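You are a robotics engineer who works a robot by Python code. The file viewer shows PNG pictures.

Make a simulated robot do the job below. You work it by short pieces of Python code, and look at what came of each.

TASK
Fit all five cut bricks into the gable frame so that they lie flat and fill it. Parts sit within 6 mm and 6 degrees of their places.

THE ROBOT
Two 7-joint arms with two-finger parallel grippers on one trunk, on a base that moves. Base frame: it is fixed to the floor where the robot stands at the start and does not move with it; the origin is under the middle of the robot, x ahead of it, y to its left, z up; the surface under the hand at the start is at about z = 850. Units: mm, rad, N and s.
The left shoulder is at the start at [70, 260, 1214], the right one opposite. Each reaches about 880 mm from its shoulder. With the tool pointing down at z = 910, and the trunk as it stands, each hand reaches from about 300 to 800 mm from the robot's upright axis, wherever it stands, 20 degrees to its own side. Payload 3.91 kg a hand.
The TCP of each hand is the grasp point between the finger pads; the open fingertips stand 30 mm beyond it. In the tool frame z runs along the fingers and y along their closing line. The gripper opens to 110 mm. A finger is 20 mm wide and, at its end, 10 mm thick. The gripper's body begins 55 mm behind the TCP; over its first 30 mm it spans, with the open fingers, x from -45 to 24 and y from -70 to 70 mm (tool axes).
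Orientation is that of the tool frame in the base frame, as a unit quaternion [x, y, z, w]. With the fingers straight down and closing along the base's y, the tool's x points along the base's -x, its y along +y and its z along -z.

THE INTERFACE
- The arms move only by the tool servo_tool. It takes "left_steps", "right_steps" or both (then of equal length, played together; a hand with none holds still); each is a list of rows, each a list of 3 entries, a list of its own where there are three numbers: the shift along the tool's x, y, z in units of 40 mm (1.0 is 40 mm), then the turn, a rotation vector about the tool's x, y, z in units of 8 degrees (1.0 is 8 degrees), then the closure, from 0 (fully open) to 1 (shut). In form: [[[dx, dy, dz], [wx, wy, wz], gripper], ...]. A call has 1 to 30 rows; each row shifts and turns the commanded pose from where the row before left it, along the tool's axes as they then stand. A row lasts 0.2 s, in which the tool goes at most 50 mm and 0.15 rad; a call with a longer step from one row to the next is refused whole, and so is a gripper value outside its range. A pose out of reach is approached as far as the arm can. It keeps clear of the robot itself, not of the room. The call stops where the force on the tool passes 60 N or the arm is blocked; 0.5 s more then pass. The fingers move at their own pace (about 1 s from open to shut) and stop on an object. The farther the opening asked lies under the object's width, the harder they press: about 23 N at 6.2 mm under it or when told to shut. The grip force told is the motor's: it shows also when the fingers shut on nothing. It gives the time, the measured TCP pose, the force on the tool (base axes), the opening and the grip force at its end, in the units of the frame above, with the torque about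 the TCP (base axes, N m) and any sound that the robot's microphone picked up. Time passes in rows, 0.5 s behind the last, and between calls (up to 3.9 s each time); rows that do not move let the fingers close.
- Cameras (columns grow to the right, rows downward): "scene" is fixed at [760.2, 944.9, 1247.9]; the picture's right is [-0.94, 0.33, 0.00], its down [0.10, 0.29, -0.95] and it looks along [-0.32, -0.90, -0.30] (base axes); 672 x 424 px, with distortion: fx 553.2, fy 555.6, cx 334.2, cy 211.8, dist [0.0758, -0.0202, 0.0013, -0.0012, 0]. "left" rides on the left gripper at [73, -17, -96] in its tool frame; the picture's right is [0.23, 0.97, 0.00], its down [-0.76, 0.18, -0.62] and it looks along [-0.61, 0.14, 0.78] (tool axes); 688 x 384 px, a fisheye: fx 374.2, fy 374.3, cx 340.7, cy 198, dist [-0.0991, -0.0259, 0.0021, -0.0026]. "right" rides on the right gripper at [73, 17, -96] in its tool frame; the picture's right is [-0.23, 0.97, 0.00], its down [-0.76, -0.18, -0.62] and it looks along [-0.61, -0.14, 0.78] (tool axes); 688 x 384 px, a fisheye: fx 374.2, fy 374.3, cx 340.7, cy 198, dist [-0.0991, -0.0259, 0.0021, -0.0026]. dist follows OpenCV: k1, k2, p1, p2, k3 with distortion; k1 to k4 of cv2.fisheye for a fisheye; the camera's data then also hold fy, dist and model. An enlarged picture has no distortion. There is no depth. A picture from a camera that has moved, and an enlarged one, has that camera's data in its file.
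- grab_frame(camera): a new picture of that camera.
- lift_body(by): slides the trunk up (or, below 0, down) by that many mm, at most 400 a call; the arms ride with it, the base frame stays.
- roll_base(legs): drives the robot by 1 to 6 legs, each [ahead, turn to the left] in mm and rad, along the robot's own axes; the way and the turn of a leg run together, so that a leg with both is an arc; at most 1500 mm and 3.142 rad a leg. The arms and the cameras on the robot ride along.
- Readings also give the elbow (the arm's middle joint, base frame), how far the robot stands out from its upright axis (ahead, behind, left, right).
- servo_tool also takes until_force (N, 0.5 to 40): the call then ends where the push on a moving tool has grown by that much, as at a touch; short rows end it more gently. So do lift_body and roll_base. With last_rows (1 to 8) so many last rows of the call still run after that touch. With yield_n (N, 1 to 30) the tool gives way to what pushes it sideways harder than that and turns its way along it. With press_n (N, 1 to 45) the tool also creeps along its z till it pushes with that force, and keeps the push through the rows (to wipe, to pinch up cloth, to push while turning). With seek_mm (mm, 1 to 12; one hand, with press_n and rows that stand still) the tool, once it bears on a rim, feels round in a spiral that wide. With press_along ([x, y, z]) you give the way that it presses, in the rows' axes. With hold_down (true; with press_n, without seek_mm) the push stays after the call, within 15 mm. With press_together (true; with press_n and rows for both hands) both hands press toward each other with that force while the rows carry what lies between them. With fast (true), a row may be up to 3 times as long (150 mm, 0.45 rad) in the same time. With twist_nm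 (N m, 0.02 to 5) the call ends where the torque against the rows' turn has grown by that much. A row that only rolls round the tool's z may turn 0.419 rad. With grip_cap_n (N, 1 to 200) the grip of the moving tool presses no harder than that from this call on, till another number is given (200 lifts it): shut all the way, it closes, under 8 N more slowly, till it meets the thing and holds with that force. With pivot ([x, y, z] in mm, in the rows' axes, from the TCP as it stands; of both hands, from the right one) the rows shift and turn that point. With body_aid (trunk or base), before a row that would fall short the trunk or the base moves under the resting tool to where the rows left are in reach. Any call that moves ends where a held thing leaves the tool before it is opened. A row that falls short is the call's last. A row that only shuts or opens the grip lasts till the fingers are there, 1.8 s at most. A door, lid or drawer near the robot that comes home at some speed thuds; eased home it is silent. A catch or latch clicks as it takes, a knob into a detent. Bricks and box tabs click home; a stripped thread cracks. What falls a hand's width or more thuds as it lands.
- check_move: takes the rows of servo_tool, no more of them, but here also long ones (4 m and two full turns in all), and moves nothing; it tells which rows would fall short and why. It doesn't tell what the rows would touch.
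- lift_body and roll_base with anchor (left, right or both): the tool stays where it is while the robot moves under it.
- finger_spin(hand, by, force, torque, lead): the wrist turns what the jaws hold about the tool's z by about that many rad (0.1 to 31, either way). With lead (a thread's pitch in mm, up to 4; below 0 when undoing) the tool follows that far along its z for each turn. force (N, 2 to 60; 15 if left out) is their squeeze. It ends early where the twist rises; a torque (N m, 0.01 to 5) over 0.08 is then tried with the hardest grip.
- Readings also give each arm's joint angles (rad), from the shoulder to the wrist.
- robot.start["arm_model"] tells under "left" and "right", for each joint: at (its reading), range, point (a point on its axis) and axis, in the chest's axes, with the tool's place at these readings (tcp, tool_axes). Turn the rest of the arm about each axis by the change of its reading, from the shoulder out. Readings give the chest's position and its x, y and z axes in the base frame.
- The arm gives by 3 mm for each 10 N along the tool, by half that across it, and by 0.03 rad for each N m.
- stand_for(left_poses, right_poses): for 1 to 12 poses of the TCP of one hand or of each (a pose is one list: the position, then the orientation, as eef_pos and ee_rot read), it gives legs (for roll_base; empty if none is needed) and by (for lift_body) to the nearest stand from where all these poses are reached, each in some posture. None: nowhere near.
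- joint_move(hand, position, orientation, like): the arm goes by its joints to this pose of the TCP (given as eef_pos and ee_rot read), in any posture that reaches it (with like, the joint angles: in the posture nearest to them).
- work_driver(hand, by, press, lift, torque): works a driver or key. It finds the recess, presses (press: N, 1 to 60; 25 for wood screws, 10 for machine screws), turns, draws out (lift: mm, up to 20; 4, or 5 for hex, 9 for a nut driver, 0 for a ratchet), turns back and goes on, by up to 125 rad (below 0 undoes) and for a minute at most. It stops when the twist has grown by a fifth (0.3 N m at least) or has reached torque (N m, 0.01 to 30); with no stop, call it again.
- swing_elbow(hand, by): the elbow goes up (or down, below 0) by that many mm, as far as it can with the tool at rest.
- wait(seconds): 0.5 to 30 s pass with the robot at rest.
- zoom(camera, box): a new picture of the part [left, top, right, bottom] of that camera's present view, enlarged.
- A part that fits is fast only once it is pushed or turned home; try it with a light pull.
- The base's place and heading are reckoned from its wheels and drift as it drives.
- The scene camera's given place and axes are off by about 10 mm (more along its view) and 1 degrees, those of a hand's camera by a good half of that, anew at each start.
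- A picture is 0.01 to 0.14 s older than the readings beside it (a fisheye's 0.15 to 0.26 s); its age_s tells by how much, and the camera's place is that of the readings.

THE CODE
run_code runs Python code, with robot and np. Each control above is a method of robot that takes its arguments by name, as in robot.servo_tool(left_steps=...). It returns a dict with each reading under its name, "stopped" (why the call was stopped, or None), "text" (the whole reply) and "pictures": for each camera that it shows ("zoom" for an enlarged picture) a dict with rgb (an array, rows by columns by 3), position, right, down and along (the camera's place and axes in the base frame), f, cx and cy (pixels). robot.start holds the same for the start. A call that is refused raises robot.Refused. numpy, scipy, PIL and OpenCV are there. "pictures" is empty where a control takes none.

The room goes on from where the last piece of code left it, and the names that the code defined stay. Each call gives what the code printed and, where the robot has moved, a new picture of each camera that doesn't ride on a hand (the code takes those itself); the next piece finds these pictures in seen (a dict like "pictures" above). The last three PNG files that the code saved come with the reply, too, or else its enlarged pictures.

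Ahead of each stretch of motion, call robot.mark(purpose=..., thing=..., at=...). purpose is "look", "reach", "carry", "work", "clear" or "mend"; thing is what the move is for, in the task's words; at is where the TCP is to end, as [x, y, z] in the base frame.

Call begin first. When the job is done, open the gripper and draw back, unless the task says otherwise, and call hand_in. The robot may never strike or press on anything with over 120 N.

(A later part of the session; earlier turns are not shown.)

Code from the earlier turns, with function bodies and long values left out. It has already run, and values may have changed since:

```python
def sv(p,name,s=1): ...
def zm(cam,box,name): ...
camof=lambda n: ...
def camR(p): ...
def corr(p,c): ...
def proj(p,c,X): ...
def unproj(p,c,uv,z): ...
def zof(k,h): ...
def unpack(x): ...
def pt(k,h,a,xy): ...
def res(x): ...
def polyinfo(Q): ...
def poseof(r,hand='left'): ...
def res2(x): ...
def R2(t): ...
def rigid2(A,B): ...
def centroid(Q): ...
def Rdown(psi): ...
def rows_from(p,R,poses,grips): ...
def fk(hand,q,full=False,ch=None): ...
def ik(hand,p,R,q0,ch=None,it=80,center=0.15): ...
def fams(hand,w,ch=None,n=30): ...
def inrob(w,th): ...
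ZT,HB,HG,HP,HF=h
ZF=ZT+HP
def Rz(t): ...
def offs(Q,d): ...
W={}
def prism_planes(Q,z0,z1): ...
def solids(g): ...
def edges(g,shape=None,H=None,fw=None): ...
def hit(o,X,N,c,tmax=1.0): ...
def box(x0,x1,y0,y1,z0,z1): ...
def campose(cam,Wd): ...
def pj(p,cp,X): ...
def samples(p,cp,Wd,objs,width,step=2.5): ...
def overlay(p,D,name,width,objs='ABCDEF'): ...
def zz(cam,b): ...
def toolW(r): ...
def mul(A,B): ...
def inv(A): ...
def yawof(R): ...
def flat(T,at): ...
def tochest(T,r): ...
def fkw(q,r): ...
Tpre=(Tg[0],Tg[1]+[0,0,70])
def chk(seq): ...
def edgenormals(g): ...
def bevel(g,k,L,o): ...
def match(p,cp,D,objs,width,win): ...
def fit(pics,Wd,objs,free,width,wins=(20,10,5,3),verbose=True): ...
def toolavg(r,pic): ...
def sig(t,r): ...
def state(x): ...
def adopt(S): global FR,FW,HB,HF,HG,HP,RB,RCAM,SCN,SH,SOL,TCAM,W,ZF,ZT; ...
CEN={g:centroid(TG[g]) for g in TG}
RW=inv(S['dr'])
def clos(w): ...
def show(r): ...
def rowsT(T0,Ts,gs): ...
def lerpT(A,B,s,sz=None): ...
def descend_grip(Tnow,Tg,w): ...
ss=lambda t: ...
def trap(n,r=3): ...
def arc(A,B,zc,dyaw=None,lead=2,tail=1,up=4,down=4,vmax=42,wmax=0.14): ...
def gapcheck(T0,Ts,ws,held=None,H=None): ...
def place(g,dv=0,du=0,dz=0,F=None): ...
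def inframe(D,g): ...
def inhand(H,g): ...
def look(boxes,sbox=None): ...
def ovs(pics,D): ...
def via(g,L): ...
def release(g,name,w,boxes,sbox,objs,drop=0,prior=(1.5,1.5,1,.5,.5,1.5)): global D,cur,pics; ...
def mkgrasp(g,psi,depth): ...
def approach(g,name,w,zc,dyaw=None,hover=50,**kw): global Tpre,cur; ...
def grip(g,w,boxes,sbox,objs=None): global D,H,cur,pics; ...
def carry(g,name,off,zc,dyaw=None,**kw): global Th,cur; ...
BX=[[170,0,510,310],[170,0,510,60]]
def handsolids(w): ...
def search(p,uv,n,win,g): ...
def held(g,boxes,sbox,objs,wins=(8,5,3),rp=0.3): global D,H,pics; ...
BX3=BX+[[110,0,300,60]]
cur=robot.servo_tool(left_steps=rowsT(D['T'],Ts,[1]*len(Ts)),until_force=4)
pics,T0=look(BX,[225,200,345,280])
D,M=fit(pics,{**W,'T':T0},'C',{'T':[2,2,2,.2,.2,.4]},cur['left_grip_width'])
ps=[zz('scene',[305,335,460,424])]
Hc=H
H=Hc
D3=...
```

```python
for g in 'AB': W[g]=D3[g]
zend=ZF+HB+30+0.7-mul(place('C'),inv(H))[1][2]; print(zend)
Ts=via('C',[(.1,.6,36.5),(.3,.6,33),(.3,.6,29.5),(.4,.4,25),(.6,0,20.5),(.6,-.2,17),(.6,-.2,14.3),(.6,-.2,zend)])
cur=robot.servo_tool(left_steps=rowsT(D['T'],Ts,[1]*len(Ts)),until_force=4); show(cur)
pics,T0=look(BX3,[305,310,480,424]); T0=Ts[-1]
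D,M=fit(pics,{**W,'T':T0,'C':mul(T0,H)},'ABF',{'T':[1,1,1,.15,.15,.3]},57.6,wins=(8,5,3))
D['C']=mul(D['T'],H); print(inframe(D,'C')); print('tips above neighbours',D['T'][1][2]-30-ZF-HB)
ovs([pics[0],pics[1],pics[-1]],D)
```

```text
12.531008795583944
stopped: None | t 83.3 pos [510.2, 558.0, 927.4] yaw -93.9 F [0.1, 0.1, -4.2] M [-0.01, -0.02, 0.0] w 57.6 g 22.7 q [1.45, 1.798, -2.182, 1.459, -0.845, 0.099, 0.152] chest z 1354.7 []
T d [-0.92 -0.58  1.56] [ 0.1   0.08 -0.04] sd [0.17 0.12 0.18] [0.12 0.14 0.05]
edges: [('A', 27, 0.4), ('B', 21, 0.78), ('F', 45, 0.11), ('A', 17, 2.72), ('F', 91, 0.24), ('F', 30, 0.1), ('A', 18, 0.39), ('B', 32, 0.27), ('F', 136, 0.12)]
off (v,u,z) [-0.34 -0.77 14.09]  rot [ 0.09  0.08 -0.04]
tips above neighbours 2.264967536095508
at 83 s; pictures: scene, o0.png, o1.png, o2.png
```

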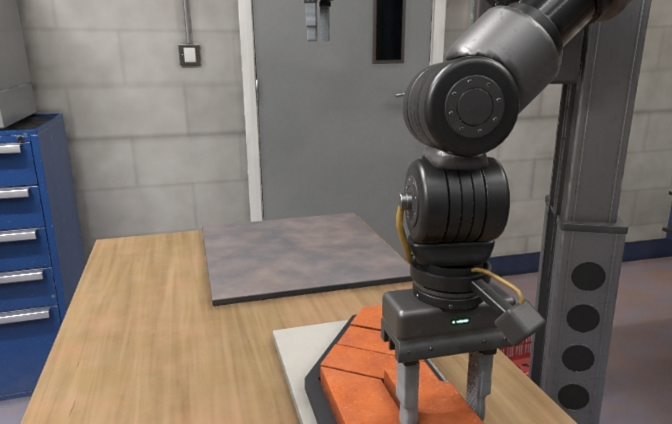

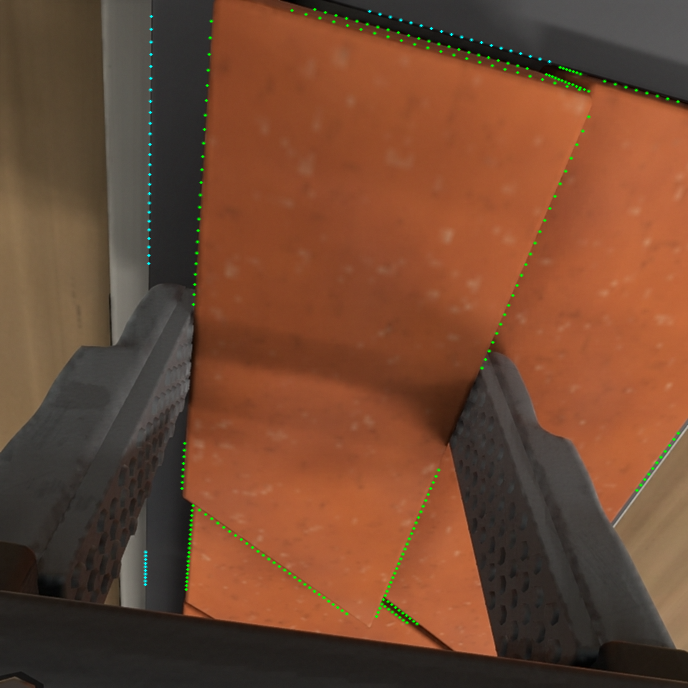

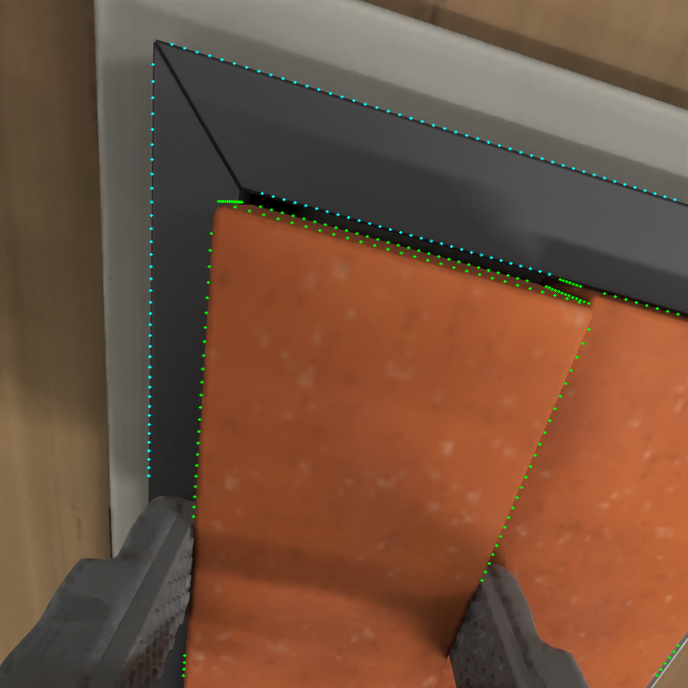

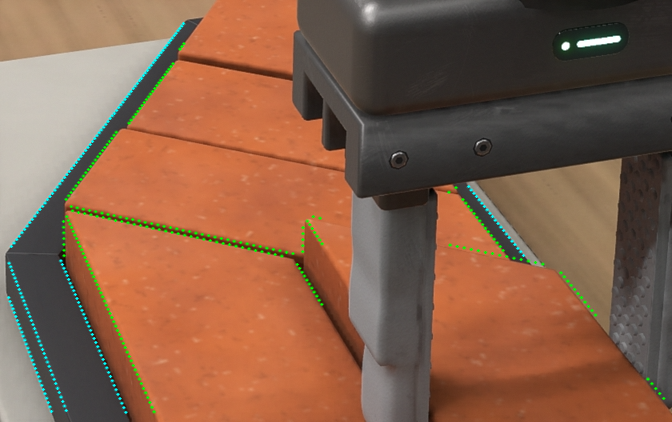

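```python
Ts=via('C',[(.4,-.4,13.2),(.5,-.3,12.4)])
cur=robot.servo_tool(left_steps=rowsT(D['T'],Ts,[1]*len(Ts)),until_force=4); show(cur)
pics,T0=look(BX3,[305,310,480,424]); T0=Ts[-1]
D,M=fit(pics,{**W,'T':T0,'C':mul(T0,H)},'ABF',{'T':[1,1,1,.15,.15,.3]},57.6,wins=(8,5,3))
D['C']=mul(D['T'],H); print(inframe(D,'C')); print('tips above neighbours',D['T'][1][2]-30-ZF-HB)
o=mul(inv(D['F']),D['C'])[1]-np.r_[CEN['C'],0]
if not cur['stopped'] and -0.5<o[0]<2 and o[1]<0.4:
    release('C','last cut brick',68,BX3,[305,310,480,424],'ABCF',prior=(1,1,1,.5,.5,1))
sv(pics[0],'o0.png'); sv(pics[1],'o1.png'); sv(pics[-1],'o2.png')
```

```text
stopped: stopped in row 2 (left hand): the force on the tool changed by as much as was asked; the commanded pose now lies on the row's line, as far along as the tool got | t 84.6 pos [512.0, 559.7, 926.0] yaw -93.9 F [0.2, 0.0, -4.2] M [-0.01, 0.03, 0.0] w 57.6 g 23.4 q [1.449, 1.796, -2.183, 1.452, -0.841, 0.103, 0.15] chest z 1354.7 []
T d [0.79 0.36 0.4 ] [ 0.04  0.03 -0.04] sd [0.17 0.13 0.17] [0.13 0.14 0.05]
edges: [('A', 27, 0.49), ('B', 18, 0.73), ('F', 42, 0.18), ('A', 18, 3.03), ('F', 90, 0.16), ('F', 29, 0.11), ('A', 18, 0.82), ('B', 32, 0.26), ('F', 134, 0.13)]
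off (v,u,z) [ 1.23  0.15 12.8 ]  rot [ 0.04  0.03 -0.04]
tips above neighbours 0.9684355211052598
at 85 s; pictures: scene, o0.png, o1.png, o2.png
```

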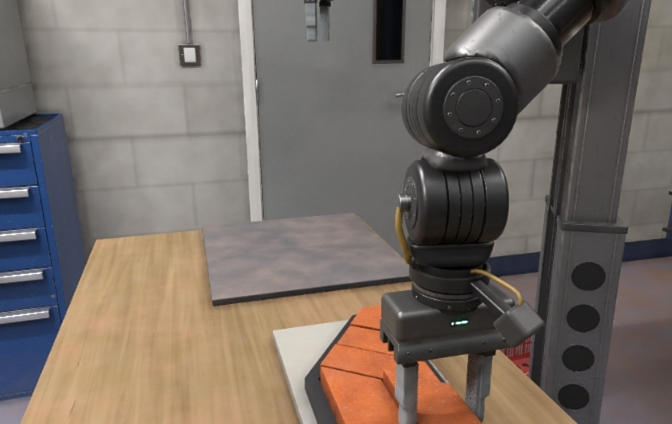

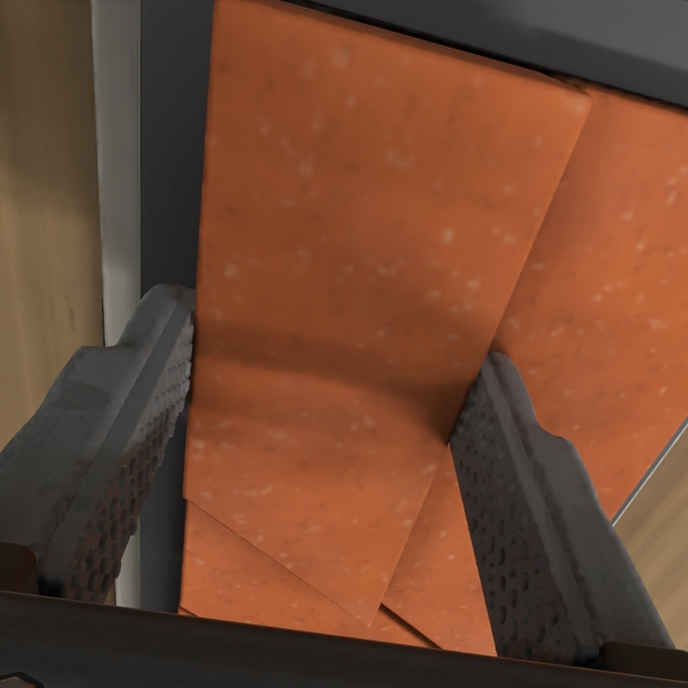

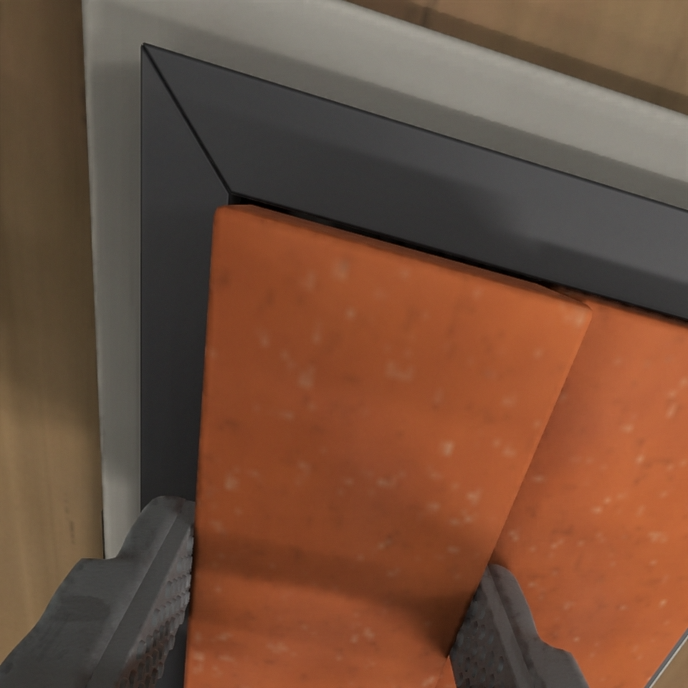

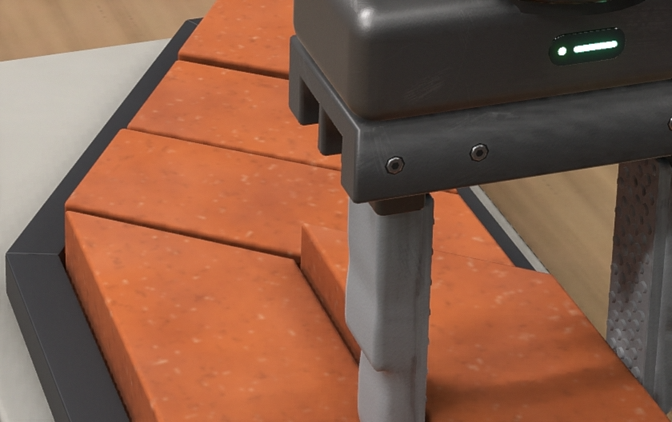

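```python
release('C','last cut brick',68,BX3,[305,310,480,424],'ABCF',prior=(1,1,1,.5,.5,1))
sv(pics[0],'o0.png'); sv(pics[1],'o1.png'); sv(pics[-1],'o2.png')
```

```text
stopped: None | t 85.8 pos [511.7, 559.9, 925.7] yaw -93.9 F [0.2, -0.1, 0.6] M [-0.03, -0.02, 0.0] w 67.9 g 0.1 q [1.449, 1.794, -2.185, 1.454, -0.84, 0.103, 0.152] chest z 1353.1 []
T d [-0.6  -0.91 -0.36] [-0.12 -0.25  0.02] sd [0.12 0.11 0.09] [0.11 0.12 0.04]
C d [-1.53 -0.24 -0.28] [ 0.12  0.24 -0.89] sd [0.16 0.09 0.14] [0.22 0.38 0.07]
edges: [('A', 73, 0.52), ('B', 28, 1.22), ('C', 98, 0.13), ('F', 56, 0.05), ('A', 46, 0.71), ('C', 87, 0.24), ('F', 91, 0.38), ('C', 34, 0.27), ('F', 29, 0.1), ('A', 11, 0.29), ('B', 41, 1.1), ('C', 18, 0.51), ('F', 151, 0.13)]
off (v,u,z) [-0.27 -0.2  -0.28]  rot [ 0.1   0.25 -0.93]
at 86 s; pictures: scene, o0.png, o1.png, o2.png
```

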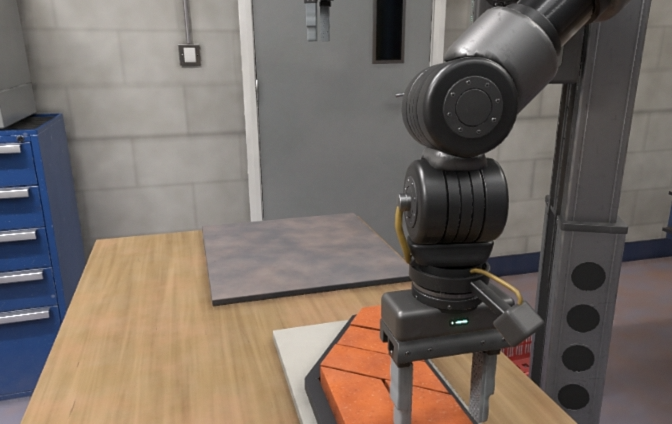

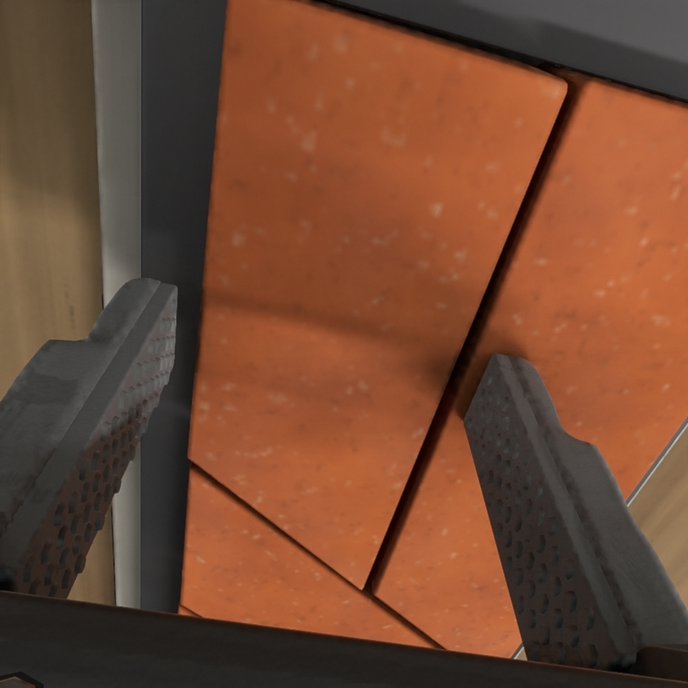

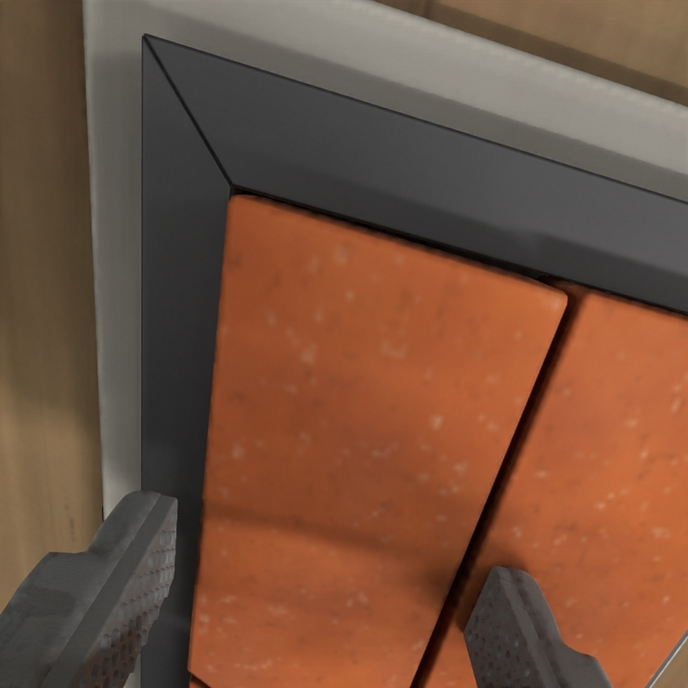

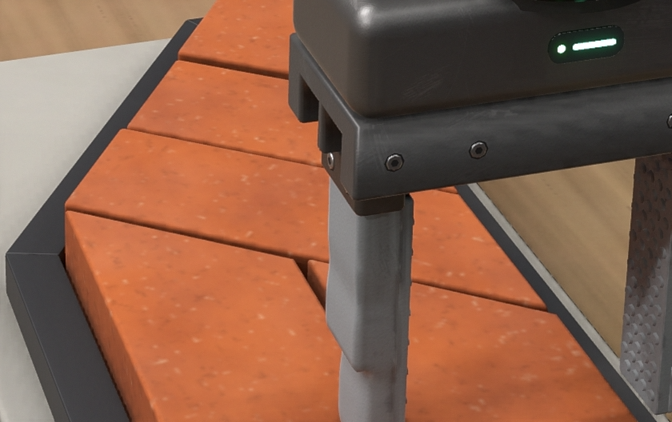

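```python
Tnow=D['T']; Ts=[(Tnow[0],Tnow[1]+[0,0,z]) for z in (8,30,62,97,125,140)]
rows=rowsT(Tnow,Ts,[clos(68)]*2+[0]*4); ck=robot.check_move(left_steps=rows)['text']; print(ck)
assert ck.startswith('every')
robot.mark(purpose='clear',thing='gable frame',at=mul(RW,Ts[-1])[1].round().tolist())
cur=robot.servo_tool(left_steps=rows); show(cur)
pics,T0=look([[220,0,500,260],[230,0,500,40]],[300,295,480,424])
fr={'T':[2,2,2,.2,.2,.3]}
D,M=fit(pics,{**W,'T':T0},'ABCDEF',fr,110,wins=(10,5,3),verbose=False)
D,M=fit(pics,D,'ABCDEF',{**fr,**{g:[1,1,1,.5,.5,1] for g in 'ABCDE'}},110,wins=(3,3),verbose=False)
for g in 'ABCDE': print(g,inframe(D,g))
sv(pics[0],'o0.png'); sv(pics[1],'o1.png'); sv(pics[2],'o2.png')
```

```text
every row is in reach
stopped: None | t 87.4 pos [509.5, 559.8, 1065.4] yaw -94.1 F [-0.6, 0.0, 0.6] M [-0.02, -0.02, -0.03] w 109.9 g 0.0 q [1.196, 1.962, -1.527, 1.607, -1.255, 0.127, 0.131] chest z 1353.6 []
A off (v,u,z) [ 0.37  1.12 -0.3 ]  rot [-0.28  0.26 -0.16]
B off (v,u,z) [0.52 0.69 0.36]  rot [-0.13 -0.02  0.49]
C off (v,u,z) [-0.12 -0.05  0.44]  rot [ 0.37  0.38 -0.64]
D off (v,u,z) [0.19 2.51 0.59]  rot [-0.02 -0.2   0.35]
E off (v,u,z) [-0.12 -0.15  0.57]  rot [-0.44 -0.02  0.57]
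at 87 s; pictures: scene, o0.png, o1.png, o2.png
```

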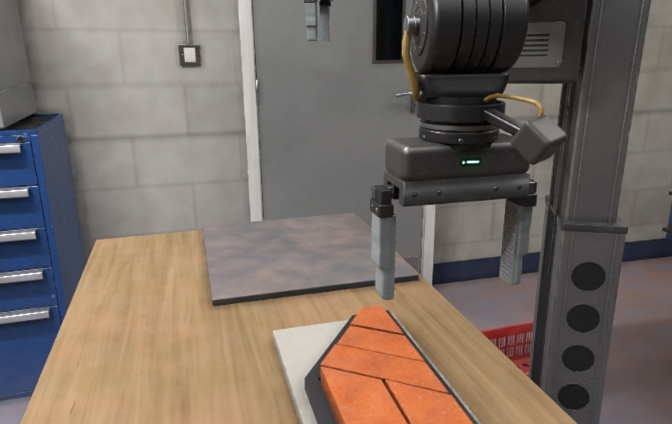

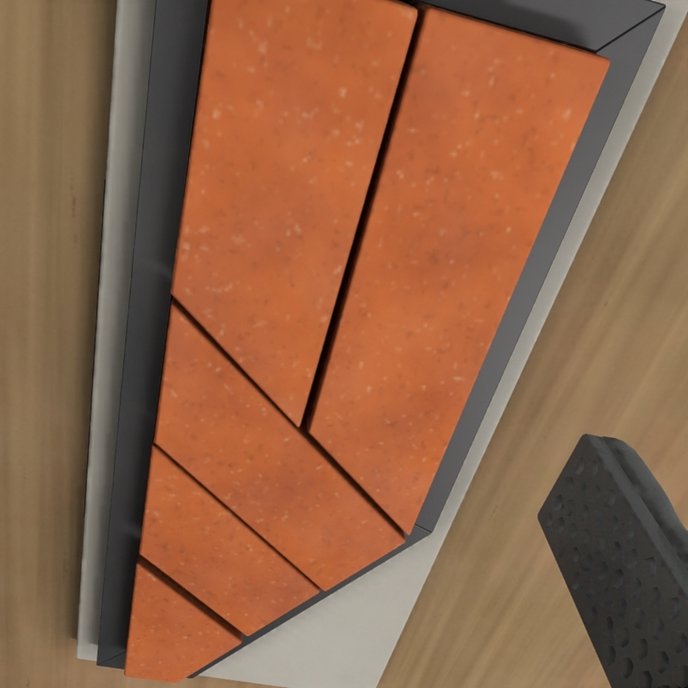

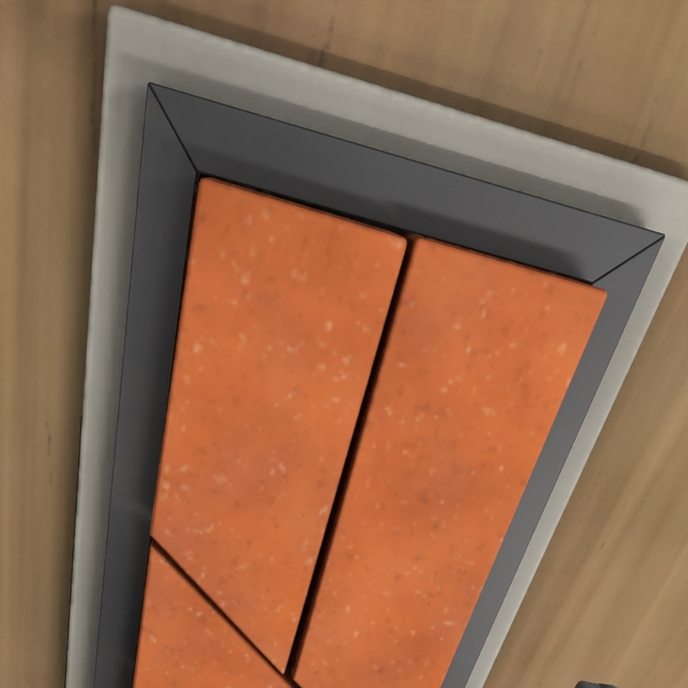

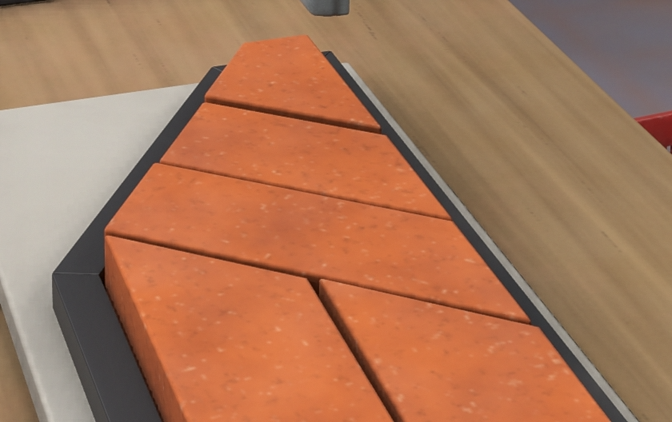

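Request:
hand_in()

```text
Handed in.
```

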